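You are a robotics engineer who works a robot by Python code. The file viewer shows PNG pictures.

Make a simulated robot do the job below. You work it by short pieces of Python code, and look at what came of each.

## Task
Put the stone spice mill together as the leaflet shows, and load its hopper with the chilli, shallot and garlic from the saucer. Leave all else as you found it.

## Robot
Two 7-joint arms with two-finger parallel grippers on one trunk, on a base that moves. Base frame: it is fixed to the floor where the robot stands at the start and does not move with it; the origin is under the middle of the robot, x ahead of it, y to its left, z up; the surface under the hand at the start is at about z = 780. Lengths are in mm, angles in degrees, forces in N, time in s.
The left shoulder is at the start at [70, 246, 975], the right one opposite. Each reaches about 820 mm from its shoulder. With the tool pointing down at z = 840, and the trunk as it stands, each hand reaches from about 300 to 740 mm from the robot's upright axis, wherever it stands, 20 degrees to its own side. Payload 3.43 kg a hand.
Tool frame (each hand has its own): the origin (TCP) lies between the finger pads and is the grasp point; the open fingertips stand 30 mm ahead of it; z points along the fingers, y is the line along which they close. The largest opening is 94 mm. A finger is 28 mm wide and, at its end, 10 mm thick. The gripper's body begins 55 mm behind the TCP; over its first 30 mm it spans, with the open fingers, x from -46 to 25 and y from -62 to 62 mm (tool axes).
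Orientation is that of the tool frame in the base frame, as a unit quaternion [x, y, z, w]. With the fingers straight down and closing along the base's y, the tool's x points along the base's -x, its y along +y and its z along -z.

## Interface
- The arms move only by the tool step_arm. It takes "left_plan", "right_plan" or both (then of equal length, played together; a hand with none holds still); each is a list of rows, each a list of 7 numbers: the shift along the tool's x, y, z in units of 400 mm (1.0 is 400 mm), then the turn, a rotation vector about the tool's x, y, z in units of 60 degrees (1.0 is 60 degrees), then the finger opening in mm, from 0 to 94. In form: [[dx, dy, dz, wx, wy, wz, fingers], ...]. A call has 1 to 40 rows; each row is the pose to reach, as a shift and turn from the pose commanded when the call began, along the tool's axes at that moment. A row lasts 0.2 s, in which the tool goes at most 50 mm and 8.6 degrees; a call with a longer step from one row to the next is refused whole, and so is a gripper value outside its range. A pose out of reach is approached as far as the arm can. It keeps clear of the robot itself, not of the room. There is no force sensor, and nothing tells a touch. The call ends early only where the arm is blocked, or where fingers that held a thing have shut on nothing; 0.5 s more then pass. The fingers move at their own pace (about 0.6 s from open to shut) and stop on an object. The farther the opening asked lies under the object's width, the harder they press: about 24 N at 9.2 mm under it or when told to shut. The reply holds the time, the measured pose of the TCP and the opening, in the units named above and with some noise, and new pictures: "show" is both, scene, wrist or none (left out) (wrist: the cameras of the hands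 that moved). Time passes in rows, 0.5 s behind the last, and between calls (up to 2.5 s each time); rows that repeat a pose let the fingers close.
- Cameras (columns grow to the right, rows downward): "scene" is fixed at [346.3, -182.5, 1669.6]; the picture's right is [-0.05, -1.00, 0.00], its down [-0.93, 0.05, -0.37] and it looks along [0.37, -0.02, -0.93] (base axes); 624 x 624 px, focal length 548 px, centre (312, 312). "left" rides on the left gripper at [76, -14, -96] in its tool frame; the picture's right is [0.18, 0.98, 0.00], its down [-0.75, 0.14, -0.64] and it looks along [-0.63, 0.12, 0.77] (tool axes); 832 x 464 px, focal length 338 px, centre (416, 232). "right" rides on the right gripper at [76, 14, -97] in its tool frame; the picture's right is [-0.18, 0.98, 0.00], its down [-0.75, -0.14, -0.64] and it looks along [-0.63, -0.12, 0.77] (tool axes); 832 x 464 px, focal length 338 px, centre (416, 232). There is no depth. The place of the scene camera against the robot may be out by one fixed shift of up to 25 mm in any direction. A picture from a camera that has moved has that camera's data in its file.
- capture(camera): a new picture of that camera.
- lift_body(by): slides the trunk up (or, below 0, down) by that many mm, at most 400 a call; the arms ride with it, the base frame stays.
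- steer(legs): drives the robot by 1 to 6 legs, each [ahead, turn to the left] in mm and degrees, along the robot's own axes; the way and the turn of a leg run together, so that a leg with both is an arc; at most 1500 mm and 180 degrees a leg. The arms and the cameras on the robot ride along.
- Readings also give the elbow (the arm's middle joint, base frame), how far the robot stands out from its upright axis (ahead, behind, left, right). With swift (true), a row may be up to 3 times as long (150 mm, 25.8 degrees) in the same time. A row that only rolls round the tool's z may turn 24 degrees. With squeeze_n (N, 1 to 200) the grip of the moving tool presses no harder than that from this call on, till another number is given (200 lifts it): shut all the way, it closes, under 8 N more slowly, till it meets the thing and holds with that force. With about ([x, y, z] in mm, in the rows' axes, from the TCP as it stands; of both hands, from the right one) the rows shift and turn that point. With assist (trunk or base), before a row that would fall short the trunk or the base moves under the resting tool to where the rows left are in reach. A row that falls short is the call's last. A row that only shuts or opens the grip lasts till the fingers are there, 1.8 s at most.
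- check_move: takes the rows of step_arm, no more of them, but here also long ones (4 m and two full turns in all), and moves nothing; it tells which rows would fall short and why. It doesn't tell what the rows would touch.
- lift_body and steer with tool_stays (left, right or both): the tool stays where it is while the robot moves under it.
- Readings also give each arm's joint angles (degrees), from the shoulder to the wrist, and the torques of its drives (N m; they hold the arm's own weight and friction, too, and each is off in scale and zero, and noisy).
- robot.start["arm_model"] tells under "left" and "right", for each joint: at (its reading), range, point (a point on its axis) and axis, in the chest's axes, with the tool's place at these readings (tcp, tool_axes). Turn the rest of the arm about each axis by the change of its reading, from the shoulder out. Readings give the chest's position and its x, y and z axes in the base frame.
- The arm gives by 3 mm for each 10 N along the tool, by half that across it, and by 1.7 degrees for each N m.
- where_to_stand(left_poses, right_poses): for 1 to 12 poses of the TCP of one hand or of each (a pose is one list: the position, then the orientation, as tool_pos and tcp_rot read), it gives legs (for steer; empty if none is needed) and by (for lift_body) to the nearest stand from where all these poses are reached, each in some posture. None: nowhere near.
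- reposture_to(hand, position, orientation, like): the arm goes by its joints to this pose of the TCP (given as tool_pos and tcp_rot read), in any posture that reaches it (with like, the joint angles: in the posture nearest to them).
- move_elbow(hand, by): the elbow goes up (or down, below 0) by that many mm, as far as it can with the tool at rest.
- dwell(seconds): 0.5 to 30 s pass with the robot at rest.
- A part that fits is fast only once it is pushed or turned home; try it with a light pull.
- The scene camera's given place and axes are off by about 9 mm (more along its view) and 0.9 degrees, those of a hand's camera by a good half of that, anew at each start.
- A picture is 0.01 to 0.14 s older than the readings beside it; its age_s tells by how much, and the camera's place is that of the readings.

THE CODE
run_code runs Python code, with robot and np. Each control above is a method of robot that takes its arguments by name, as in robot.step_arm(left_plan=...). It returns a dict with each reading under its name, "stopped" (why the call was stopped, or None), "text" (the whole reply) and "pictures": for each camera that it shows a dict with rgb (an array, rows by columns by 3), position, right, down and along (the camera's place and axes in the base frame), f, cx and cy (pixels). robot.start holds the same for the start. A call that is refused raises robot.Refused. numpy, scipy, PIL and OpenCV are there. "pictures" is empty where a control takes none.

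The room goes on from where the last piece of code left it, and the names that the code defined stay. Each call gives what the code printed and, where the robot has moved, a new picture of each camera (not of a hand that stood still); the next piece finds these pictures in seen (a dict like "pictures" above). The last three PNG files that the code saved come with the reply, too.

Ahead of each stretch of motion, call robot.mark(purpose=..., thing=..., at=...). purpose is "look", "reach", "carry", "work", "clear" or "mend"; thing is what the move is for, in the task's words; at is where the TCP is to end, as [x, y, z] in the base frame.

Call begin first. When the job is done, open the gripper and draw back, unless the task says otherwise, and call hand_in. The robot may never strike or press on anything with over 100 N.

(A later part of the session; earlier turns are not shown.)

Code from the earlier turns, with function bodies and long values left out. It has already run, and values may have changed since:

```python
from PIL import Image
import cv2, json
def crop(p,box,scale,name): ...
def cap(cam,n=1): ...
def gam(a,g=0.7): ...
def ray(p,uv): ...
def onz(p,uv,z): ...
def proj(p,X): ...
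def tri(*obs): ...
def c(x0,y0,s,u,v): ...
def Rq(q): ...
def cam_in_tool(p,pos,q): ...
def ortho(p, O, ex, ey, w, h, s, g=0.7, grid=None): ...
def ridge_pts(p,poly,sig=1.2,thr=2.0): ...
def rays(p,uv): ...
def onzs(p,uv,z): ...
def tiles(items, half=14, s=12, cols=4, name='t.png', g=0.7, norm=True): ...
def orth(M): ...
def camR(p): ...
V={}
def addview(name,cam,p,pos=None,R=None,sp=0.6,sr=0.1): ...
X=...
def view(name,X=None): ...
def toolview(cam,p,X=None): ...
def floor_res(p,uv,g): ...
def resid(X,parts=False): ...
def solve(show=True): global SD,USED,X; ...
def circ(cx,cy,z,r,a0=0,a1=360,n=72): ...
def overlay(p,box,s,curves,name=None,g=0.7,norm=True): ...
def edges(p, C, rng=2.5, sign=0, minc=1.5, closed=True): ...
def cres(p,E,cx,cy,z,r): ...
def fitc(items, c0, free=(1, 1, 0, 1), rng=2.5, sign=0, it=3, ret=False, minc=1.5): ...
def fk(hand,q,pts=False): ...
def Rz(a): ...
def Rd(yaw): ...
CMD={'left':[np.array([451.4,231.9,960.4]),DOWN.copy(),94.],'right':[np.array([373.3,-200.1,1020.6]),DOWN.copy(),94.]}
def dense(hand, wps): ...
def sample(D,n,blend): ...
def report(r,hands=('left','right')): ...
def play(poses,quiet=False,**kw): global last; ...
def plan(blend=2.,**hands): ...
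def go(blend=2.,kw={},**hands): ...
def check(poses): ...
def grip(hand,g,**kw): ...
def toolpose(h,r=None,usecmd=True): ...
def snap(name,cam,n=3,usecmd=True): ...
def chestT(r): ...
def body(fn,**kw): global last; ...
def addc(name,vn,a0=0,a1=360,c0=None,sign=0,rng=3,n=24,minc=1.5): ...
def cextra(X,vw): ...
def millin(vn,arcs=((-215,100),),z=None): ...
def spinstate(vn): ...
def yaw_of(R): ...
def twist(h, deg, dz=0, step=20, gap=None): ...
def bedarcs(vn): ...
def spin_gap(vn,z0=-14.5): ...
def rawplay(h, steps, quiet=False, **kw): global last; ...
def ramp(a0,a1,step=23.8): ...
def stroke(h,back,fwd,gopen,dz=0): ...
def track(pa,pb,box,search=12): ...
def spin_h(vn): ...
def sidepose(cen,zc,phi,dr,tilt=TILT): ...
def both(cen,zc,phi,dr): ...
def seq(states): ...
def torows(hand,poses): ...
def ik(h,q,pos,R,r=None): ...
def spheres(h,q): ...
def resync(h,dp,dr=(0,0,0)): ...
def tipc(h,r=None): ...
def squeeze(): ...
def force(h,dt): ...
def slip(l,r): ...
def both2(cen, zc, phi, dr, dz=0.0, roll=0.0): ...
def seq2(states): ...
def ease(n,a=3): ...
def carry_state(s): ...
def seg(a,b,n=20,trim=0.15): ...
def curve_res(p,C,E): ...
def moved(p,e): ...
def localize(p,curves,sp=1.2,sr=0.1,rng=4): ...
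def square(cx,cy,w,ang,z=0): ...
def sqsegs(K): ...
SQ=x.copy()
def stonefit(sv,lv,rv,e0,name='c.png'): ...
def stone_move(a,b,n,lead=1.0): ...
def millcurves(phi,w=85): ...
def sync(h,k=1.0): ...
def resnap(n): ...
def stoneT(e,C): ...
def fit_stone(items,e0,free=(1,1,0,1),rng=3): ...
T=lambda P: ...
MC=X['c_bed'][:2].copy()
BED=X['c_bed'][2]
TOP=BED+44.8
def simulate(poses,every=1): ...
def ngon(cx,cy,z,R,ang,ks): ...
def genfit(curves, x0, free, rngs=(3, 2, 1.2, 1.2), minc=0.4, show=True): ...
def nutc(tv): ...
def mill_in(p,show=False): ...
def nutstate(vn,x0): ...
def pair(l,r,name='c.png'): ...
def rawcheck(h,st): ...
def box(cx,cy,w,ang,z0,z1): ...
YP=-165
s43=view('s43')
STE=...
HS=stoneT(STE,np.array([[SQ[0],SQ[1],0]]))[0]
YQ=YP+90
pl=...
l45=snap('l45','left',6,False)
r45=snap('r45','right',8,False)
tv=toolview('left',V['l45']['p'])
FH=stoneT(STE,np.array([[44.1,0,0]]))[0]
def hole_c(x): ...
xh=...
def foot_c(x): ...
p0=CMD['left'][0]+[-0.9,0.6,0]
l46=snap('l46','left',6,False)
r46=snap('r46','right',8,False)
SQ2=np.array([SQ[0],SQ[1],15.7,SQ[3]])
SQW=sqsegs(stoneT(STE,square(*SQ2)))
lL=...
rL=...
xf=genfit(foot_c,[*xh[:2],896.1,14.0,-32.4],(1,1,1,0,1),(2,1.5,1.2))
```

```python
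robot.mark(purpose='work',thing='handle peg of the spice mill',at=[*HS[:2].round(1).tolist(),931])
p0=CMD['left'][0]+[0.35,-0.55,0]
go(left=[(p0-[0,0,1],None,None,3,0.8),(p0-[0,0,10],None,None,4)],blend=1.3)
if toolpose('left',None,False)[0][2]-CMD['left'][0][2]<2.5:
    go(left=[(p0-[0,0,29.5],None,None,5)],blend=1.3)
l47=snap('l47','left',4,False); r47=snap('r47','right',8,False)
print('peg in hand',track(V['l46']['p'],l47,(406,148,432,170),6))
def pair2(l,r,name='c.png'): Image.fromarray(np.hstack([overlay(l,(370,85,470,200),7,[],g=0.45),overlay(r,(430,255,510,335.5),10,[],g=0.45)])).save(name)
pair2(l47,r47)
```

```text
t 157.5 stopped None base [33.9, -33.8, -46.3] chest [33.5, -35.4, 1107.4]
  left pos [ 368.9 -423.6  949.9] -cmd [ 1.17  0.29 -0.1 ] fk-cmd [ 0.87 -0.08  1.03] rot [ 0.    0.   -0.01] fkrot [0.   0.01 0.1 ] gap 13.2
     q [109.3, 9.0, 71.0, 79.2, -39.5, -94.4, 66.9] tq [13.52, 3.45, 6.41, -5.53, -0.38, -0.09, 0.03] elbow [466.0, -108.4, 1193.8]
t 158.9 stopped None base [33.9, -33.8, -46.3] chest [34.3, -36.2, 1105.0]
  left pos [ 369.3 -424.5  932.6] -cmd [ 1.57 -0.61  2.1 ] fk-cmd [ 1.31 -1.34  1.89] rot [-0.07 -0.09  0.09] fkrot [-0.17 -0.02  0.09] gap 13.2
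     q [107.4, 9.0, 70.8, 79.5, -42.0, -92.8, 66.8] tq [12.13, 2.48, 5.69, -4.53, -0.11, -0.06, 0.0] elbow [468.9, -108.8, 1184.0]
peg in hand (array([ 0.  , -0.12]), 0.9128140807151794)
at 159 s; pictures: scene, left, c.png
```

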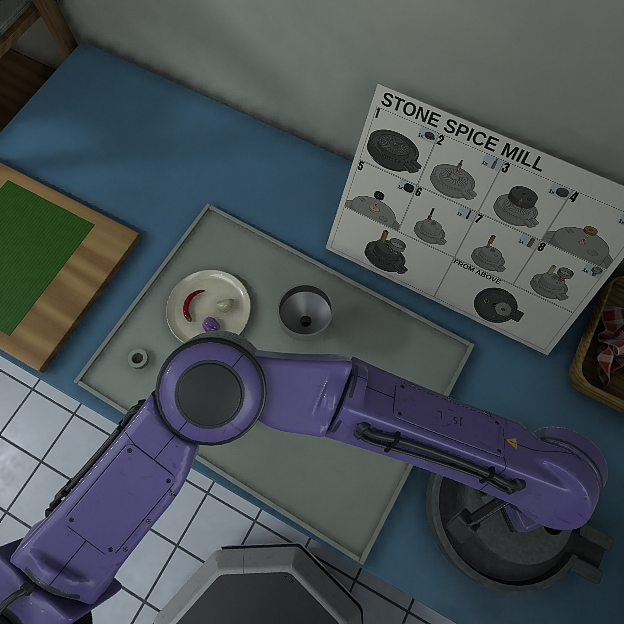

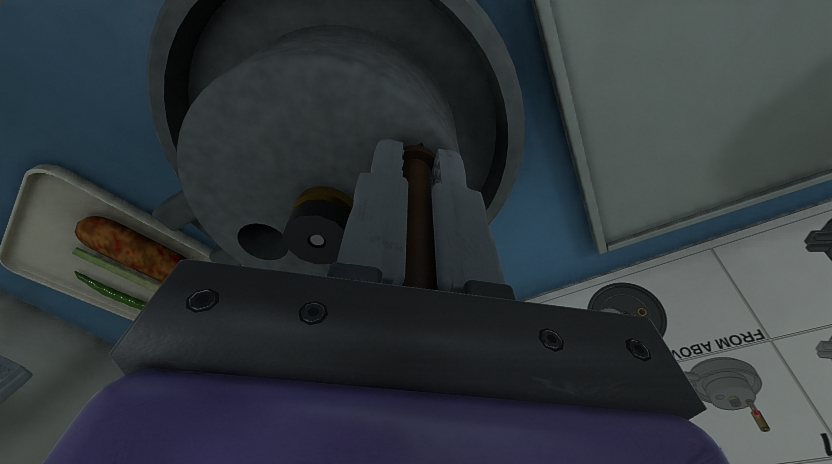

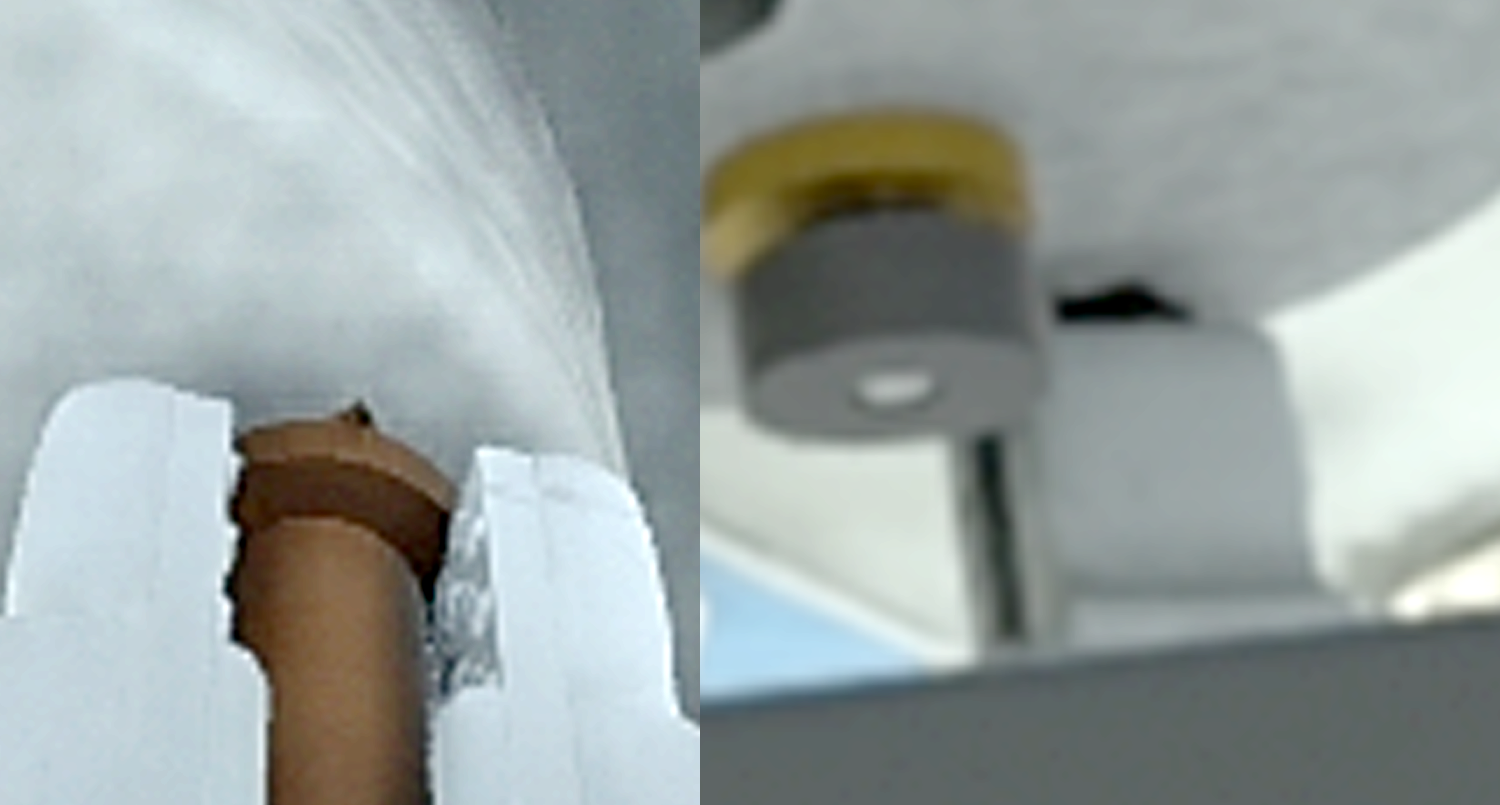

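```python
def peg_gap(vn):
    p=view(vn); lL=localize(p,[(circ(*FH,12.95,60,300,n=30),1),(circ(*X['c_rim'],20,80,25),1),(circ(*X['c_rim'],150,200,25),1),(circ(*STE[:2],TOP-3.4,70.2,180,250,25),0)],sp=1.5,sr=0.03)
    hz=lL['tR'].T@(HS-lL['tpos']); tv=toolview('left',V[vn]['p']); cz=fitc([(tv,-20,50)],[-0.3,0.25,31.5,11],(0,0,1,0),rng=4,sign=1)[0][2]
    print(vn,'hole in tool',hz,'collar top %.2f'%cz,'collar top over stone %.2f'%(hz[2]-cz))
peg_gap('l47')
tv=toolview('left',V['l47']['p']); print('collar bottom',fitc([(tv,-25,5),(tv,25,50)],[-0.3,0.25,36.5,11],(0,0,1,0),rng=2))
go(left=[(CMD['left'][0]+[0.3,-0.2,-7.5],None,None,3)],blend=1.3)
l48=snap('l48','left',4,False); r48=snap('r48','right',8,False); peg_gap('l48'); pair2(l48,r48)
```

```text
localize [-0.85  0.91 -1.05  0.02  0.16  0.01] med 0.31 [30, 25, 24, 24]
l47 hole in tool [ 0.07  0.05 38.33] collar top 31.37 collar top over stone 6.96
collar bottom (array([-0.3 ,  0.25, 36.47, 11.  ]), 0.19, [45, 58])
t 160.1 stopped None base [33.9, -33.8, -46.3] chest [32.1, -34.6, 1105.6]
  left pos [ 369.  -424.3  932.4] -cmd [ 0.97 -0.21  9.4 ] fk-cmd [ 0.05 -0.49  9.2 ] rot [-0.3  -0.21  0.09] fkrot [-0.37 -0.28  0.11] gap 13.3
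     q [107.4, 8.9, 70.5, 79.4, -42.3, -92.4, 66.6] tq [5.64, -0.23, 0.9, -1.01, -0.05, 0.18, 0.01] elbow [465.5, -110.7, 1181.8]
localize [-0.55  0.64 -0.95  0.01  0.15  0.01] med 0.40 [30, 25, 23, 24]
l48 hole in tool [-0.    0.23 38.22] collar top 31.33 collar top over stone 6.90
at 160 s; pictures: scene, c.png
```

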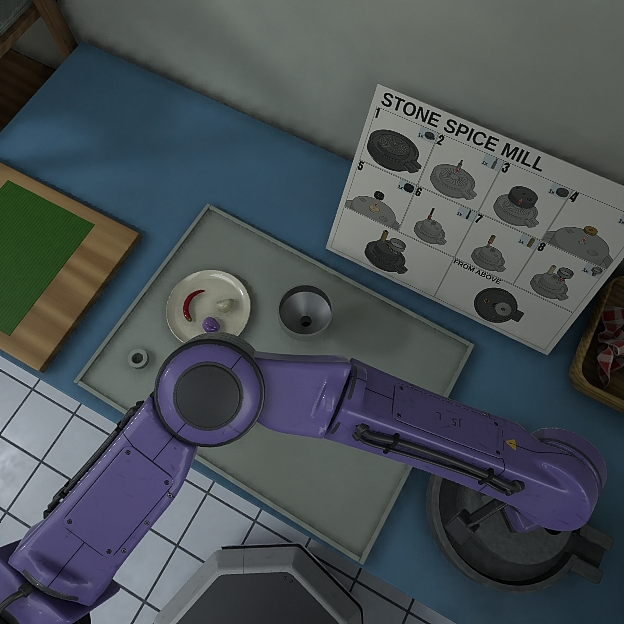

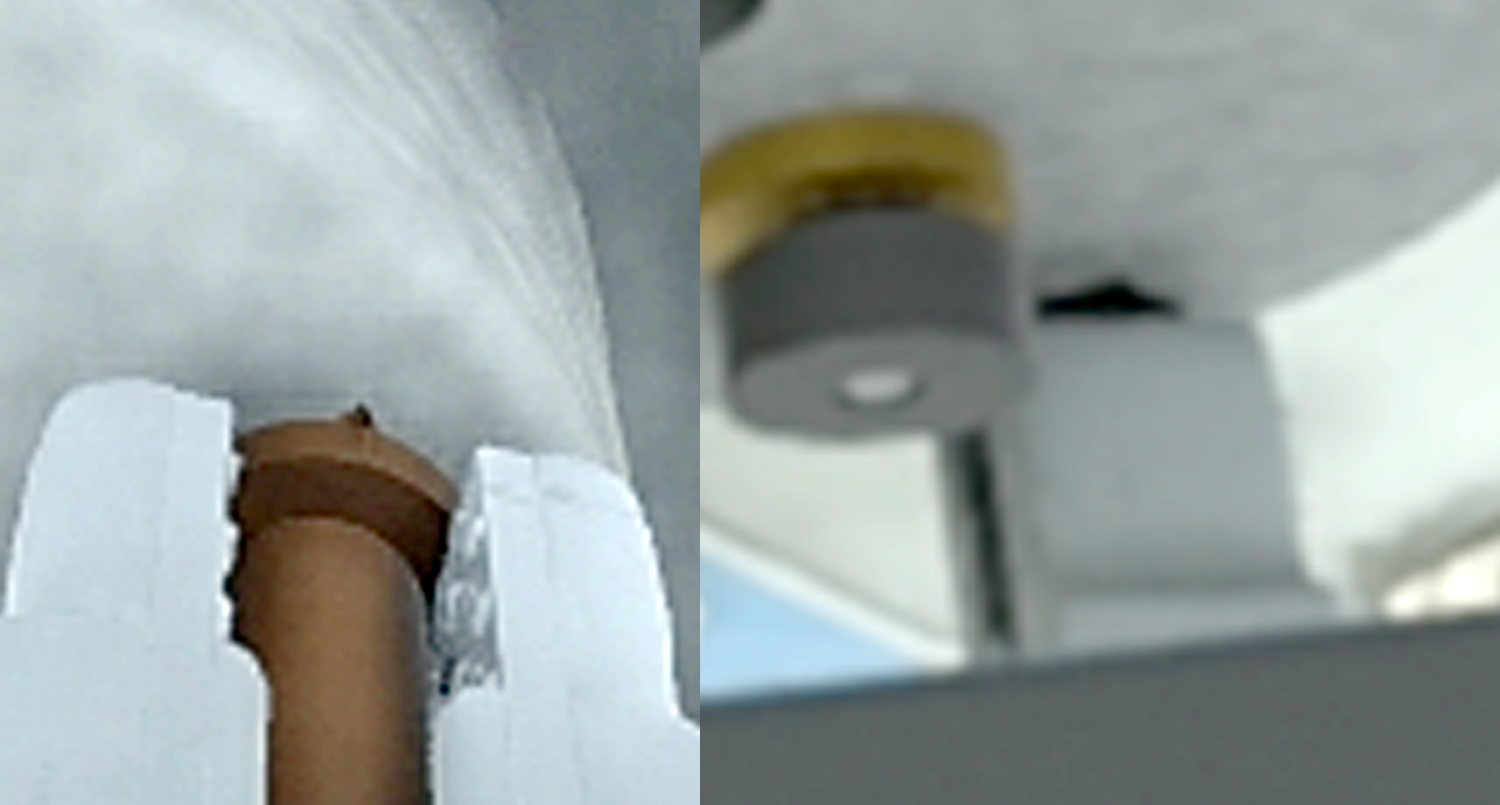

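```python
pseat=CMD['left'][0].copy(); pseat[2]=932.3
go(left=[(pseat+[0,0,3.5],None,None,5)],blend=1.3)
l49=snap('l49','left',4,False); r49=snap('r49','right',8,False); peg_gap('l49'); pair2(l49,r49)
```

```text
t 161.3 stopped None base [33.9, -33.8, -46.3] chest [34.1, -35.2, 1105.1]
  left pos [ 367.5 -424.5  935.6] -cmd [-0.53 -0.41 -0.2 ] fk-cmd [-0.28  0.08  0.02] rot [ 0.09 -0.07  0.09] fkrot [-0.02 -0.14  0.04] gap 13.2
     q [108.3, 8.7, 70.3, 79.5, -41.1, -92.8, 66.7] tq [14.18, 2.74, 7.14, -4.64, 0.12, 0.03, -0.01] elbow [463.7, -107.5, 1189.2]
localize [ 0.56  0.02 -0.7   0.01  0.07  0.01] med 0.31 [30, 25, 23, 25]
l49 hole in tool [ 0.23  0.14 41.89] collar top 31.20 collar top over stone 10.68
at 161 s; pictures: scene, left, c.png
```

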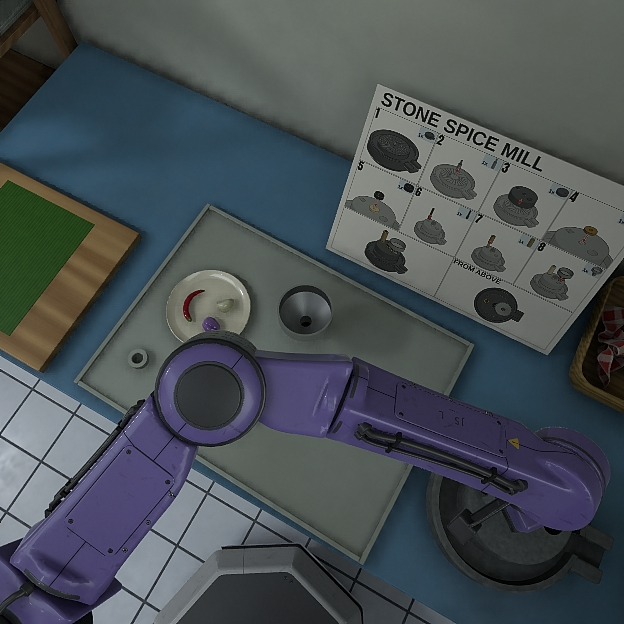

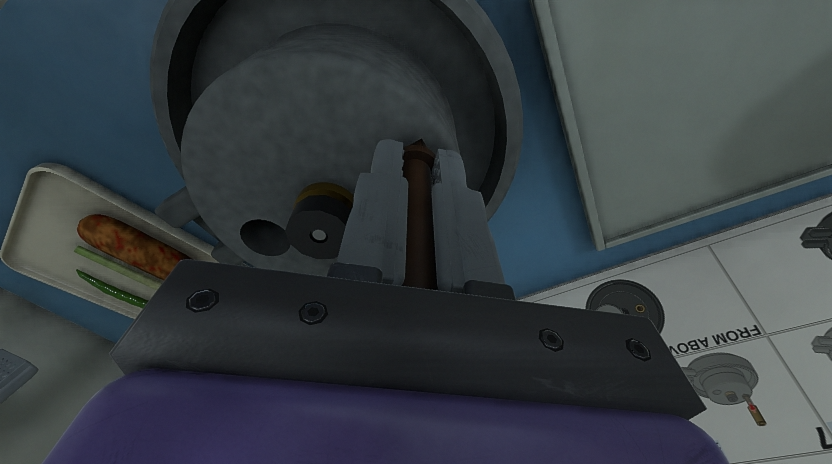

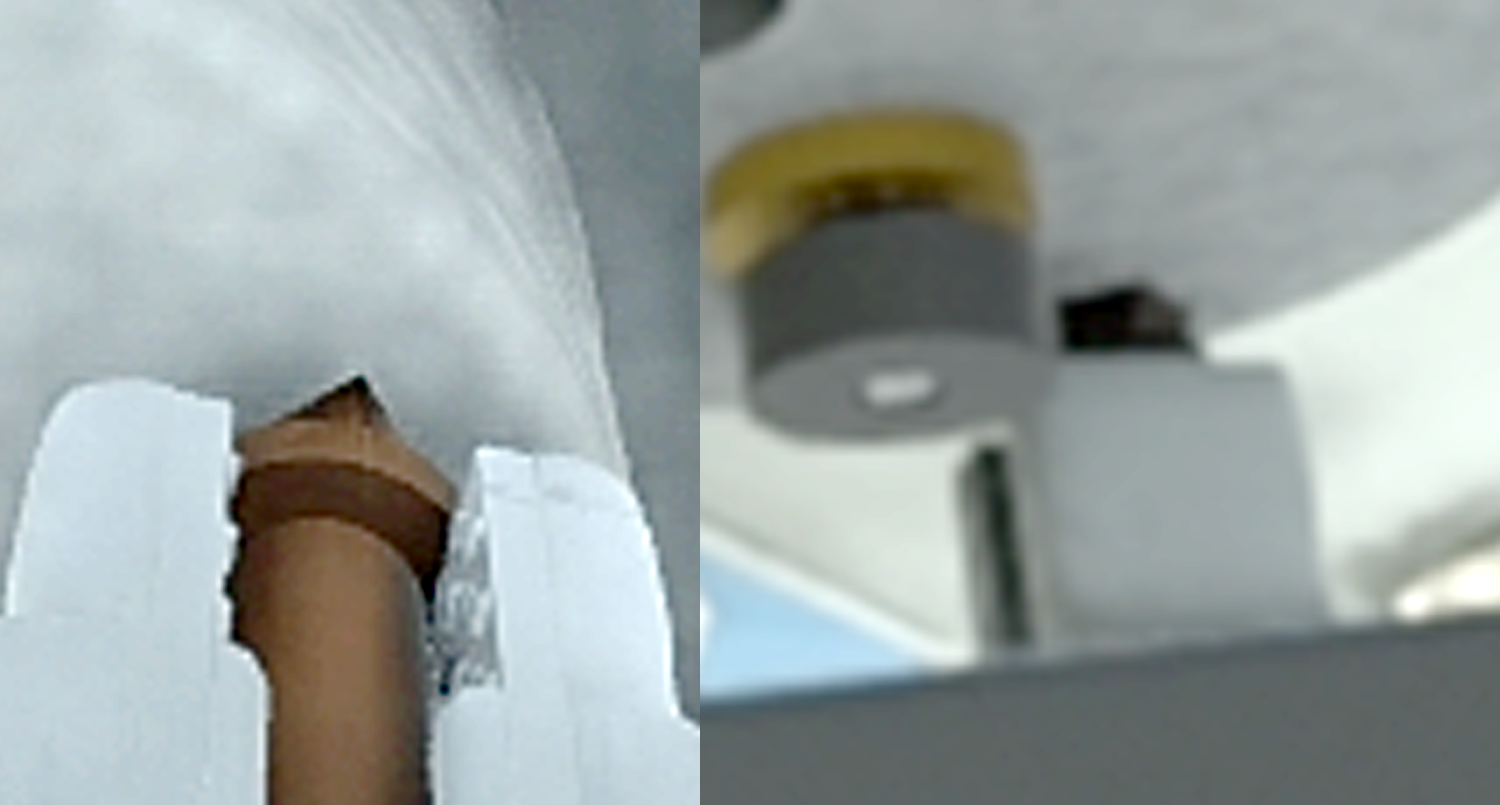

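```python
ims=[]
for vn,b in(('l35',(418,0,482,64)),('l36',(422,0,490,68))):
    p=localize(view(vn),[(C,0) for C in SQW]+[(circ(*X['c_rim'],-60,20,25),1),(circ(*X['c_rim'],110,190,25),1)],sp=1.5,sr=0.03)
    ims.append(cv2.resize(overlay(p,b,11,[np.vstack(SQW)]+[np.vstack(sqsegs(stoneT(STE,square(SQ[0],SQ[1],14.6,SQ[3],-d))))[::3] for d in(26,)],g=0.35),(720,720)))
Image.fromarray(np.hstack(ims)).save('a.png')
ims=[]
for vn,b in(('l47',(715,350,800,435)),('l45',(660,305,760,385)),('l22',(645,295,735,365)),('l23',(615,315,705,385))):
    im=overlay(view(vn),b,8,[],g=0.6)[::-1,::-1]; ims.append(cv2.resize(im,(700,600)))
Image.fromarray(np.vstack([np.hstack(ims[:2]),np.hstack(ims[2:])])).save('b.png')
```

```text
localize [ 0.04  1.02  0.28  0.01  0.03 -0.01] med 0.20 [20, 20, 20, 20, 22, 18]
localize [ 0.54  0.58 -0.47  0.01  0.05 -0.01] med 0.21 [20, 20, 20, 20, 19, 17]
at 161 s; pictures: a.png, b.png
```

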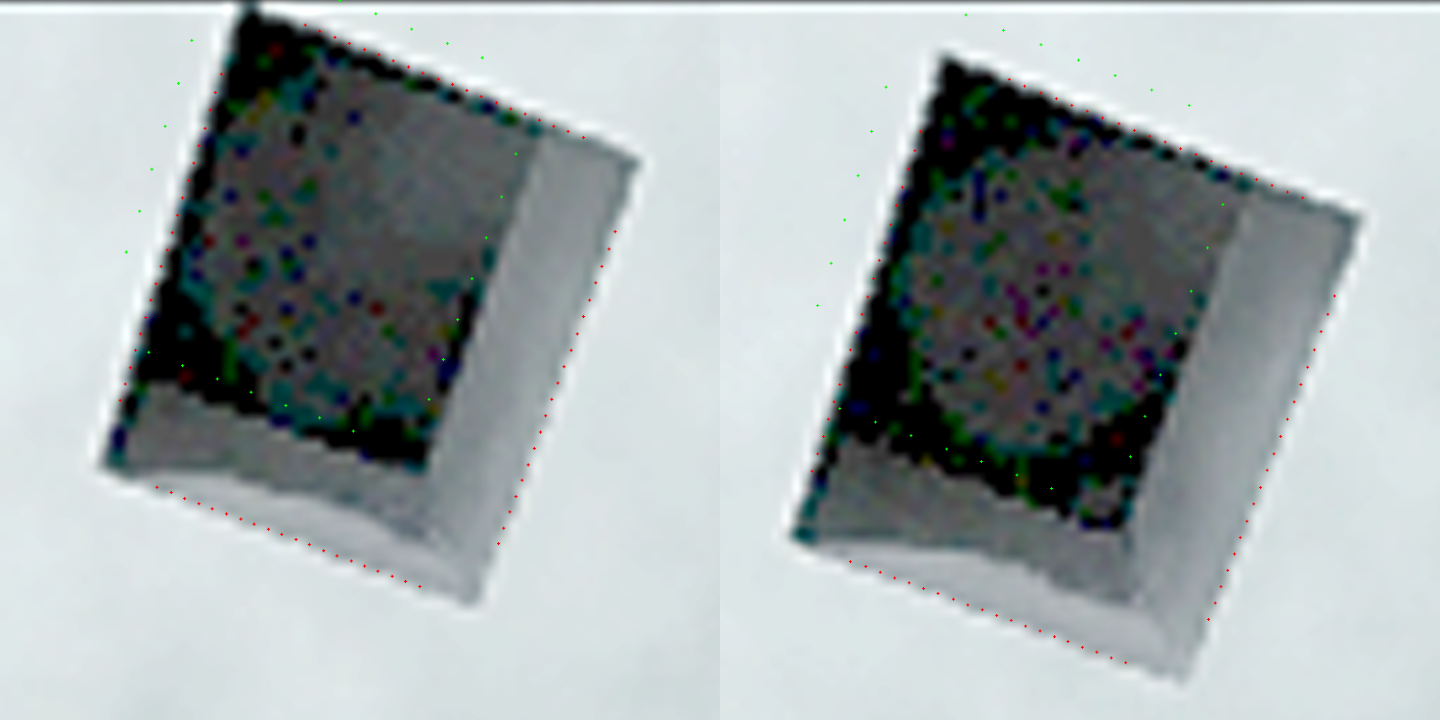

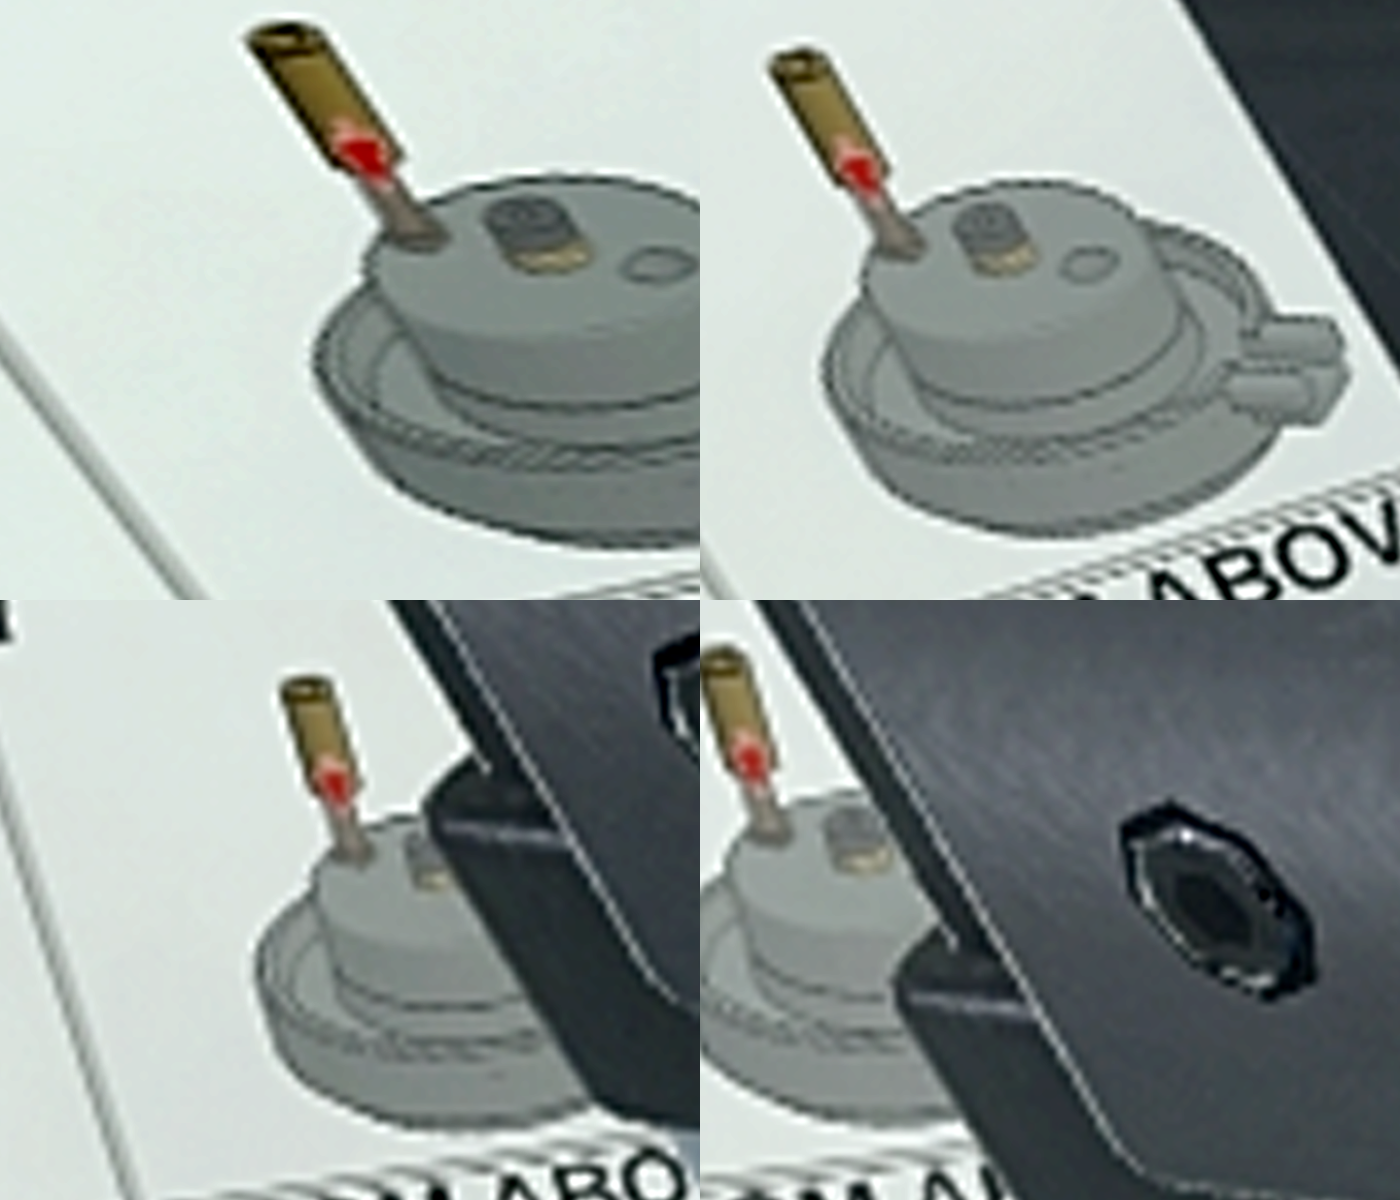

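```python
for vn in('l35','l36'):
    p=localize(view(vn),[(C,0) for C in SQW]+[(circ(*X['c_rim'],-60,20,25),1),(circ(*X['c_rim'],110,190,25),1)],sp=1.5,sr=0.03)
    p=dict(p); p['rgb']=gam(p['rgb'],0.8)
    def cur(x):
        A=sqsegs(square(x[0],x[1],x[2],x[3],TOP)); B=sqsegs(square(x[0],x[1],x[2],x[3],TOP-x[4])); return [(p,C,0) for C in A]+[(p,B[0][:15],0),(p,B[3][5:],0)]
    genfit(cur,[*HS[:2],15.6,-32.3,26],(1,1,1,1,1),(2,1.5,1.2))
print('foot bottom in tool by tray floor',view('l44')['tpos'][2]-787.4)
```

```text
localize [ 0.04  1.02  0.28  0.01  0.03 -0.01] med 0.20 [20, 20, 20, 20, 22, 18]
[ 368.24 -423.95   15.86  -32.34   24.7 ] med 0.09 96
localize [ 0.54  0.58 -0.47  0.01  0.05 -0.01] med 0.21 [20, 20, 20, 20, 19, 17]
[ 368.24 -423.95   15.87  -32.25   24.62] med 0.09 103
foot bottom in tool by tray floor 64.1113791693391
at 161 s; pictures: none, as the robot has not moved
```

```python
go(left=[(pseat+[0,0,30],None,None,10)],blend=1.3)
l50=snap('l50','left',3,False); peg_gap('l50')
go(left=[(pseat+[0,0,22],None,None,5),(pseat+[0,0,3],None,None,8)],blend=1.3)
assert toolpose('left',None,False)[0][2]-CMD['left'][0][2]<2.5
go(left=[(pseat+[0,0,-15],None,None,4)],blend=1.3)
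l51=snap('l51','left',3,False); peg_gap('l51')
```

```text
t 162.4 stopped None base [33.9, -33.8, -46.3] chest [34.1, -35.3, 1105.3]
  left pos [ 368.5 -425.6  962.3] -cmd [ 0.47 -1.51  0.  ] fk-cmd [ 0.54  0.22 -1.19] rot [ 0.02 -0.16  0.09] fkrot [-0.03 -0.12  0.14] gap 13.2
     q [110.1, 9.1, 72.0, 79.0, -38.4, -96.2, 67.7] tq [13.68, 1.54, 7.04, -5.18, 0.2, -0.16, -0.01] elbow [462.0, -104.6, 1196.6]
localize [-0.5   0.38 -0.85  0.01  0.06  0.01] med 0.30 [30, 25, 22, 25]
l50 hole in tool [ 0.34  0.27 67.74] collar top 31.18 collar top over stone 36.56
t 164.0 stopped None base [33.9, -33.8, -46.3] chest [34.1, -35.3, 1105.3]
  left pos [ 367.9 -423.7  933.6] -cmd [-0.13  0.39 -1.7 ] fk-cmd [ 0.37  0.04 -0.  ] rot [ 0.09 -0.07 -0.01] fkrot [-0.05 -0.07  0.07] gap 13.2
     q [108.2, 8.8, 70.3, 79.5, -41.2, -92.7, 66.6] tq [12.85, 2.12, 6.27, -5.1, -0.09, 0.11, 0.0] elbow [465.1, -108.1, 1188.7]
t 165.5 stopped None base [33.9, -33.8, -46.3] chest [31.1, -34.7, 1104.8]
  left pos [ 368.9 -425.1  931.6] -cmd [ 0.87 -1.01 14.3 ] fk-cmd [-1.44 -1.41 14.15] rot [-0.3  -0.21 -0.01] fkrot [-0.32 -0.2   0.15] gap 13.2
     q [107.0, 8.8, 70.9, 79.1, -42.4, -92.8, 66.8] tq [3.11, -3.31, -1.64, 0.75, 0.32, 0.13, 0.06] elbow [470.0, -109.8, 1181.6]
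localize [ 0.4   1.43 -0.35  0.01  0.11  0.01] med 0.39 [30, 25, 23, 23]
l51 hole in tool [ 0.09  0.11 38.06] collar top 31.19 collar top over stone 6.87
at 165 s; pictures: scene, left
```

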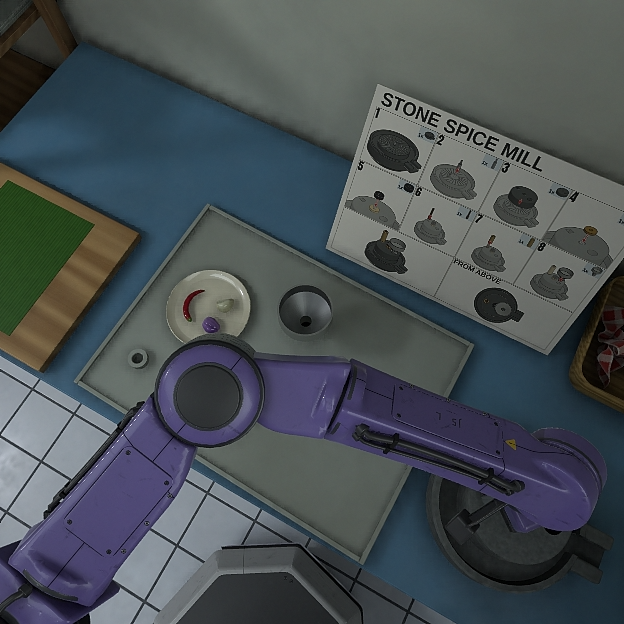

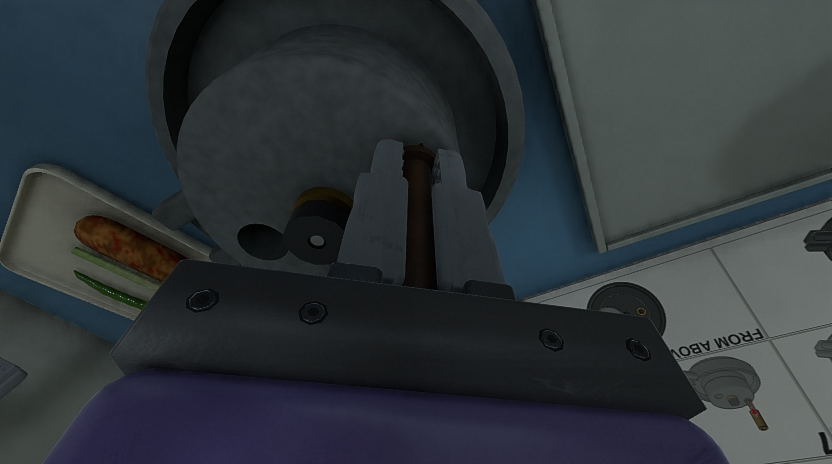

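```python
go(left=[(pseat+[0,0,-2],None,None,6),(pseat+[0,0,1.2],None,None,1.6)],blend=1.3)
l52=snap('l52','left',3,False); peg_gap('l52')
```

```text
t 167.0 stopped None base [33.9, -33.8, -46.3] chest [34.3, -36.6, 1104.6]
  left pos [ 369.1 -425.5  932.1] -cmd [ 1.07 -1.41 -1.4 ] fk-cmd [-0.26 -0.91 -1.08] rot [ 0.02 -0.16 -0.01] fkrot [ 0.04 -0.1  -0.02] gap 13.2
     q [107.8, 8.8, 70.5, 79.6, -41.6, -92.8, 66.8] tq [13.77, 1.3, 6.79, -5.06, 0.13, -0.08, -0.04] elbow [463.8, -108.1, 1186.0]
localize [-0.04  0.98 -0.65  0.02  0.19  0.01] med 0.40 [30, 25, 24, 24]
l52 hole in tool [ 0.31  0.01 38.5 ] collar top 31.22 collar top over stone 7.27
at 167 s; pictures: scene
```

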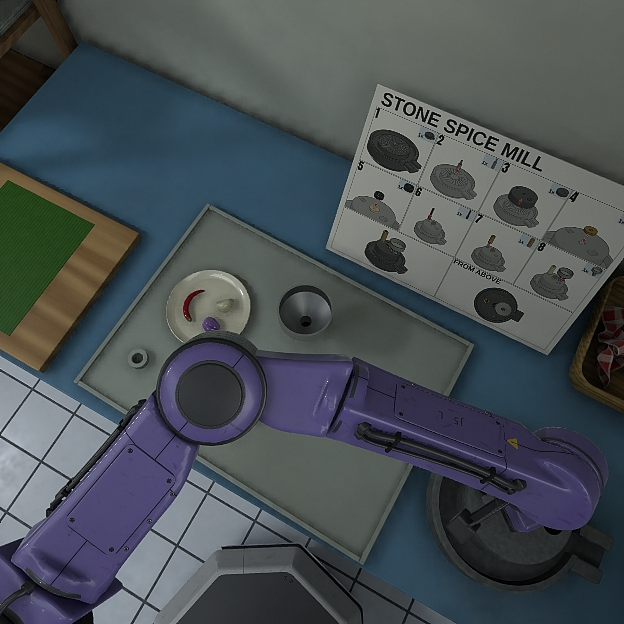

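```python
robot.mark(purpose='clear',thing='handle peg of the spice mill',at=[*HS[:2].round(1).tolist(),1018])
go(left=[(pseat+[0,0,-0.5],None,0,5,1),(None,None,36,20,1.5),(pseat+[0,0,86],None,50,30)],blend=1.3)
l53=snap('l53','left',4,False); r53=snap('r53','right',6,False); sync('left',0.6)
SL=X['c_sleeve'].copy(); YS=-73
robot.mark(purpose='reach',thing='handle sleeve of the spice mill',at=[509.5,-65,846])
pl=plan(left=[([400,-345,1012],None,None,42),([SL[0]-6,SL[1]-14,925],Rd(YS),None,44),([*SL[:2],895],None,None,22)],blend=2.2); check(pl); simulate(pl,30)
play(pl)
l54=snap('l54','left',4,False); s54=snap('s54','scene',6); r54=snap('r54','right',6,False); sync('left')
t=fitc([(l54,0,360)],SL,sign=1,rng=4)[0]; print(t,fitc([(l54,-170,20)],[*SL[:3],13],rng=4))
Image.fromarray(np.hstack([overlay(l54,(350,60,480,200),5,[circ(*SL),circ(*SL[:3],13)]),overlay(s54,(460,450,600,590),5,[circ(*HS[:2],TOP+77.4,5.2),circ(*HS[:2],TOP+6.9,11)])])).save('c.png')
```

```text
t 169.0 stopped None base [33.9, -33.8, -46.3] chest [34.5, -36.1, 1106.2]
  left pos [ 366.8 -423.7 1017.3] -cmd [-1.23  0.39 -1.  ] fk-cmd [-0.14  0.28 -0.36] rot [-0.07 -0.09 -0.17] fkrot [-0.08 -0.25 -0.08] gap 50.9
     q [115.6, 8.7, 73.6, 76.8, -30.9, -102.4, 68.6] tq [13.52, 3.92, 6.61, -5.41, 0.14, 0.02, 0.04] elbow [454.1, -101.5, 1219.4]
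every row is in reach
1 clear 164 err 0.2 [ 116.   11.   74.   79.  -31. -102.   69.] elbow [ 461.  -93. 1225.]
13 clear 383 err 0.0 [ 119.   93.   57.  137.  -60. -107.   52.] elbow [ 484.  270. 1097.]
least clearance 164
t 172.1 stopped None base [33.9, -33.8, -46.3] chest [34.6, -35.9, 1106.5]
  left pos [509.5 -65.8 894.2] -cmd [-0.03 -0.83 -0.8 ] fk-cmd [-0.25  0.29  0.5 ] rot [-0.14 -0.18 -0.01] fkrot [-0.13 -0.08 -0.03] gap 50.9
     q [119.5, 93.1, 56.6, 136.7, -59.9, -107.1, 51.8] tq [4.8, -5.94, 6.22, -0.16, 0.05, -0.1, 0.03] elbow [481.3, 270.8, 1095.9]
[509.97 -65.79 850.83   7.69] (array([509.92, -65.73, 850.83,  13.  ]), 0.1, [60])
at 172 s; pictures: scene, left, c.png
```

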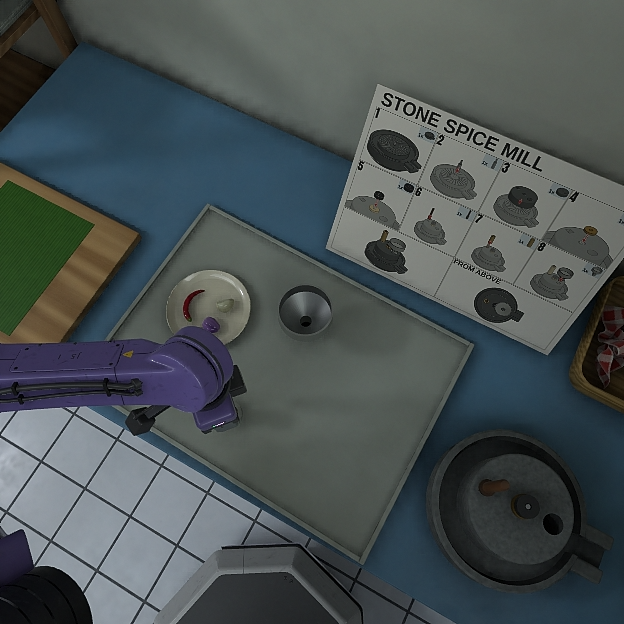

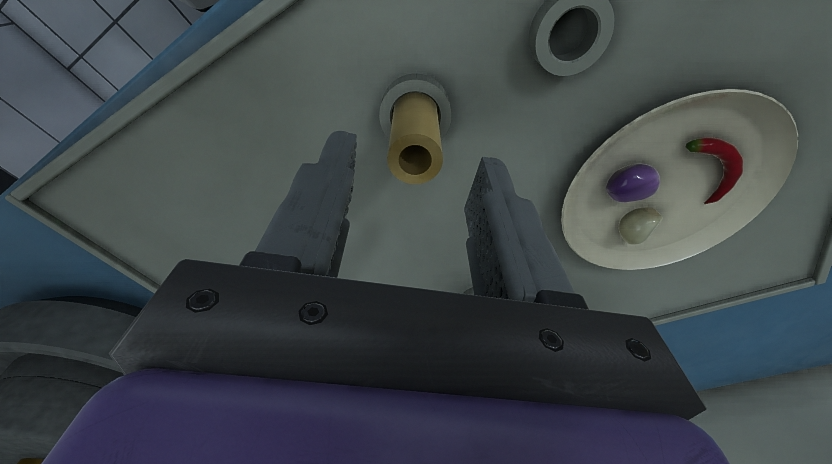

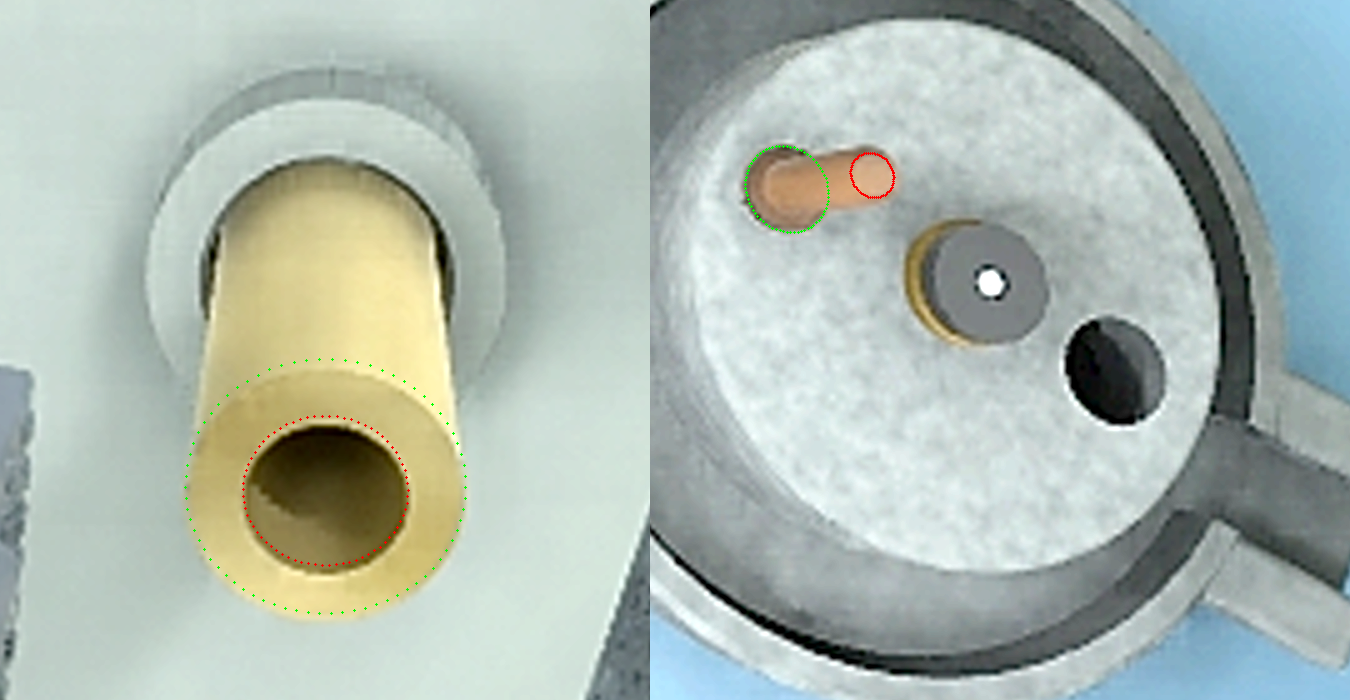

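```python
go(left=[([*t[:2],870],Rd(YS),46,20),([*t[:2],846],None,42,16)],blend=1.5)
r=grip('left',0); assert 22<r['left_finger_gap']<28
l55=snap('l55','left',3,False); sync('left',0.5)
robot.mark(purpose='carry',thing='handle sleeve of the spice mill',at=[*HS[:2].round(1).tolist(),959])
p0=CMD['left'][0].copy()
pl=plan(left=[(p0+[0,0,24],None,None,14),(p0+[-15,-40,120],None,None,42),([HS[0]+25,HS[1]+62,1056],None,None,45),([*HS[:2],1058],None,None,30),([*HS[:2],1046],None,None,12)],blend=2.2); check(pl); simulate(pl,30)
play(pl)
l56=snap('l56','left',5,False); r56=snap('r56','right',5,False)
overlay(l56,(340,60,490,260),5,[circ(*HS[:2],TOP+77.4,5.2),circ(*HS[:2],TOP+6.9,11)],'c.png',g=0.5);
```

```text
t 173.5 stopped None base [33.9, -33.8, -46.3] chest [34.6, -35.9, 1106.5]
  left pos [511.2 -66.3 846.5] -cmd [ 1.23 -0.51  0.5 ] fk-cmd [ 0.44 -0.05  0.77] rot [ 0.02 -0.16 -0.01] fkrot [ 0.03 -0.01  0.04] gap 43.0
     q [115.1, 90.9, 51.0, 134.7, -70.9, -96.5, 47.7] tq [5.34, -5.49, 6.22, 0.71, 0.0, -0.01, -0.02] elbow [490.5, 261.0, 1097.0]
t 174.0 stopped None base [33.9, -33.8, -46.3] chest [34.6, -36.0, 1106.5]
  left pos [511.3 -66.4 846.2] -cmd [ 1.33 -0.61  0.2 ] fk-cmd [ 0.53 -0.64  0.86] rot [ 0.02 -0.16 -0.01] fkrot [-0.01 -0.1  -0.02] gap 25.4
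     q [115.1, 90.8, 51.0, 134.7, -71.0, -96.4, 47.7] tq [5.87, -6.5, 6.14, 0.58, 0.12, -0.04, -0.01] elbow [490.5, 261.0, 1097.0]
every row is in reach
1 clear 383 err 0.0 [115.  91.  51. 135. -70. -97.  48.] elbow [ 489.  264. 1097.]
17 clear 165 err 0.0 [ 119.    8.   73.   74.  -26. -105.   68.] elbow [ 448.  -98. 1239.]
least clearance 165
t 177.9 stopped None base [33.9, -33.8, -46.3] chest [33.4, -36.2, 1103.8]
  left pos [ 367.5 -423.5 1044.9] -cmd [-0.78  0.44 -1.1 ] fk-cmd [-1.03  0.09 -1.75] rot [ 0.02 -0.13 -0.  ] fkrot [ 0.11 -0.1  -0.03] gap 25.4
     q [118.0, 8.1, 74.5, 74.4, -26.7, -106.4, 69.2] tq [13.09, 4.19, 6.29, -5.68, 0.07, 0.02, 0.01] elbow [448.8, -98.0, 1235.4]
at 178 s; pictures: scene, left, c.png
```

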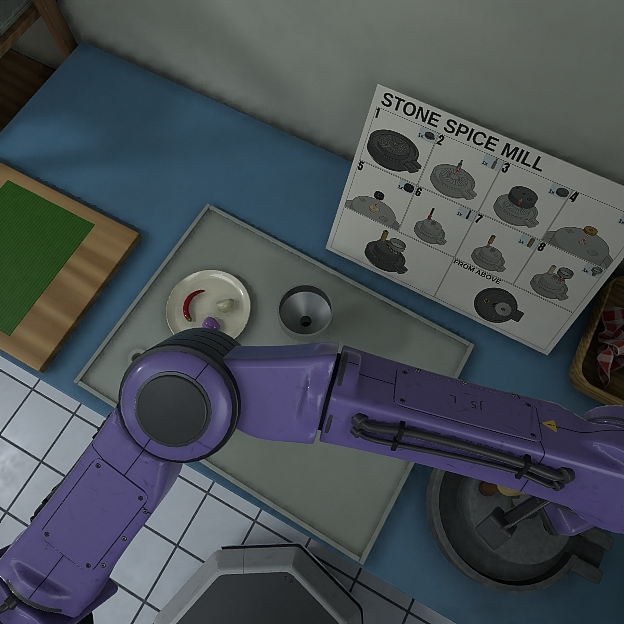

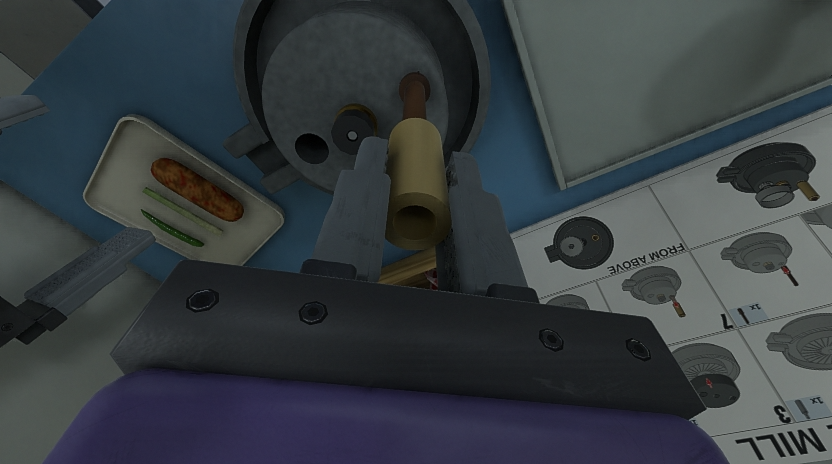

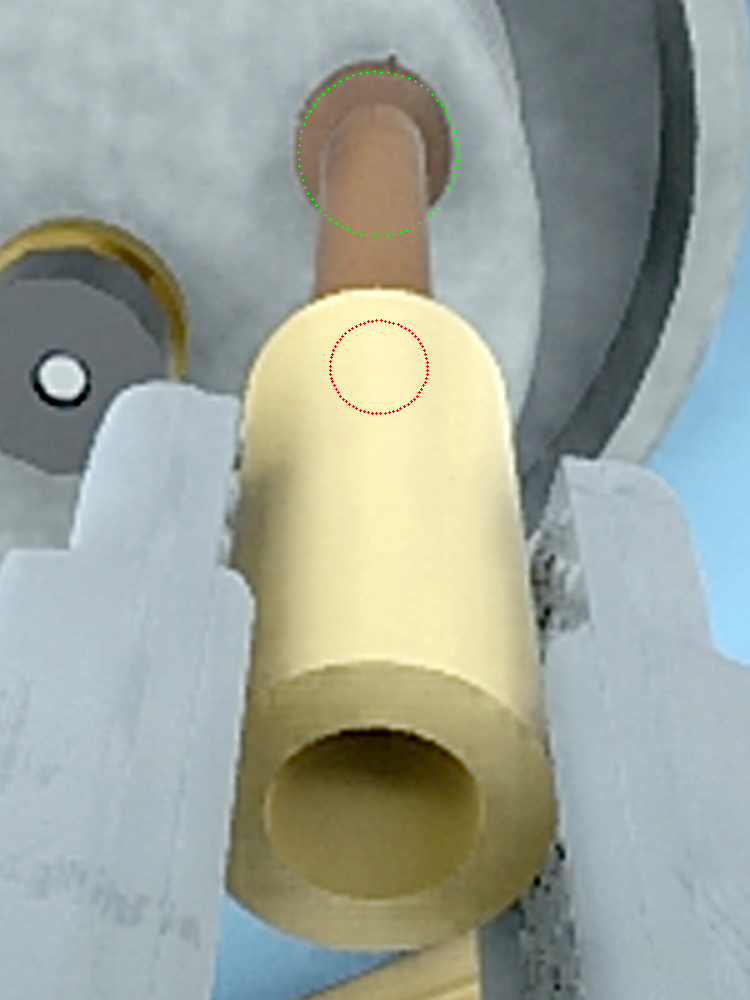

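```python
STE=fit_stone([(s54,circ(44.1,0,0,12.95),1),(s54,circ(0,0,-3.4,70.2,-70,120),0)],STE,(0,0,0,1)); FH=stoneT(STE,np.array([[44.1,0,0]]))[0]
def loc2(p): return localize(p,[(circ(*FH,12.95,n=30),1),(circ(*X['c_rim'],0,80,25),1),(circ(*X['c_rim'],140,210,25),1),(circ(*STE[:2],TOP-3.4,70.2,180,280,25),0),(circ(*MC,BED+67.3,2.95,n=16),-1)],sp=1.5,sr=0.03)
p53=loc2(view('l53')); lL=loc2(l56)
pt=fitc([(p53,0,360),(s54,0,360)],[*HS[:2],TOP+77.4,5.2],(1,1,1,0),rng=2.5)[0]; print('peg top',pt,pt[:3]-HS, fitc([(p53,0,360)],[*HS[:2],TOP+77.4,5.2],(1,1,0,1),rng=2.5))
tv=toolview('left',V['l56']['p'])
xs=genfit(lambda x:[(tv,circ(x[0],x[1],x[2],13,-50,230,50),0),(tv,circ(x[0],x[1],x[2],x[3],n=40),1),(tv,circ(x[4],x[5],x[2]+63.5,13,-70,90,40),0)],[0.8,0,-4.3,7.7,0.8,0],(1,1,1,1,1,1))
pin=lL['tR'].T@(pt[:3]-lL['tpos']); print('peg top in tool',pin,'tool z at grip',view('l55')['tpos'])
overlay(p53,(370,60,460,190),7,[circ(*pt),circ(*HS[:2],TOP+6.9,11)],'c.png',g=0.5);
```

```text
stone [ 341.01 -466.89  893.12 -122.22] [-0.2, 0.2]
localize [ 0.42  0.33 -1.02 -0.    0.02  0.01] med 0.20 [22, 23, 18, 21, 7]
localize [ 0.69 -0.09  0.53  0.    0.01  0.  ] med 0.20 [30, 23, 17, 25, 16]
peg top [ 369.05 -425.53  968.75    5.2 ] [ 0.78 -1.59 75.63] (array([ 368.64, -424.7 ,  970.52,    5.11]), 0.1, [47])
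[ 0.69  0.06 -4.88  7.72  0.95 -0.01] med 0.10 112
peg top in tool [-2.02  0.23 76.35] tool z at grip [510.9  -66.42 846.53]
at 178 s; pictures: c.png
```

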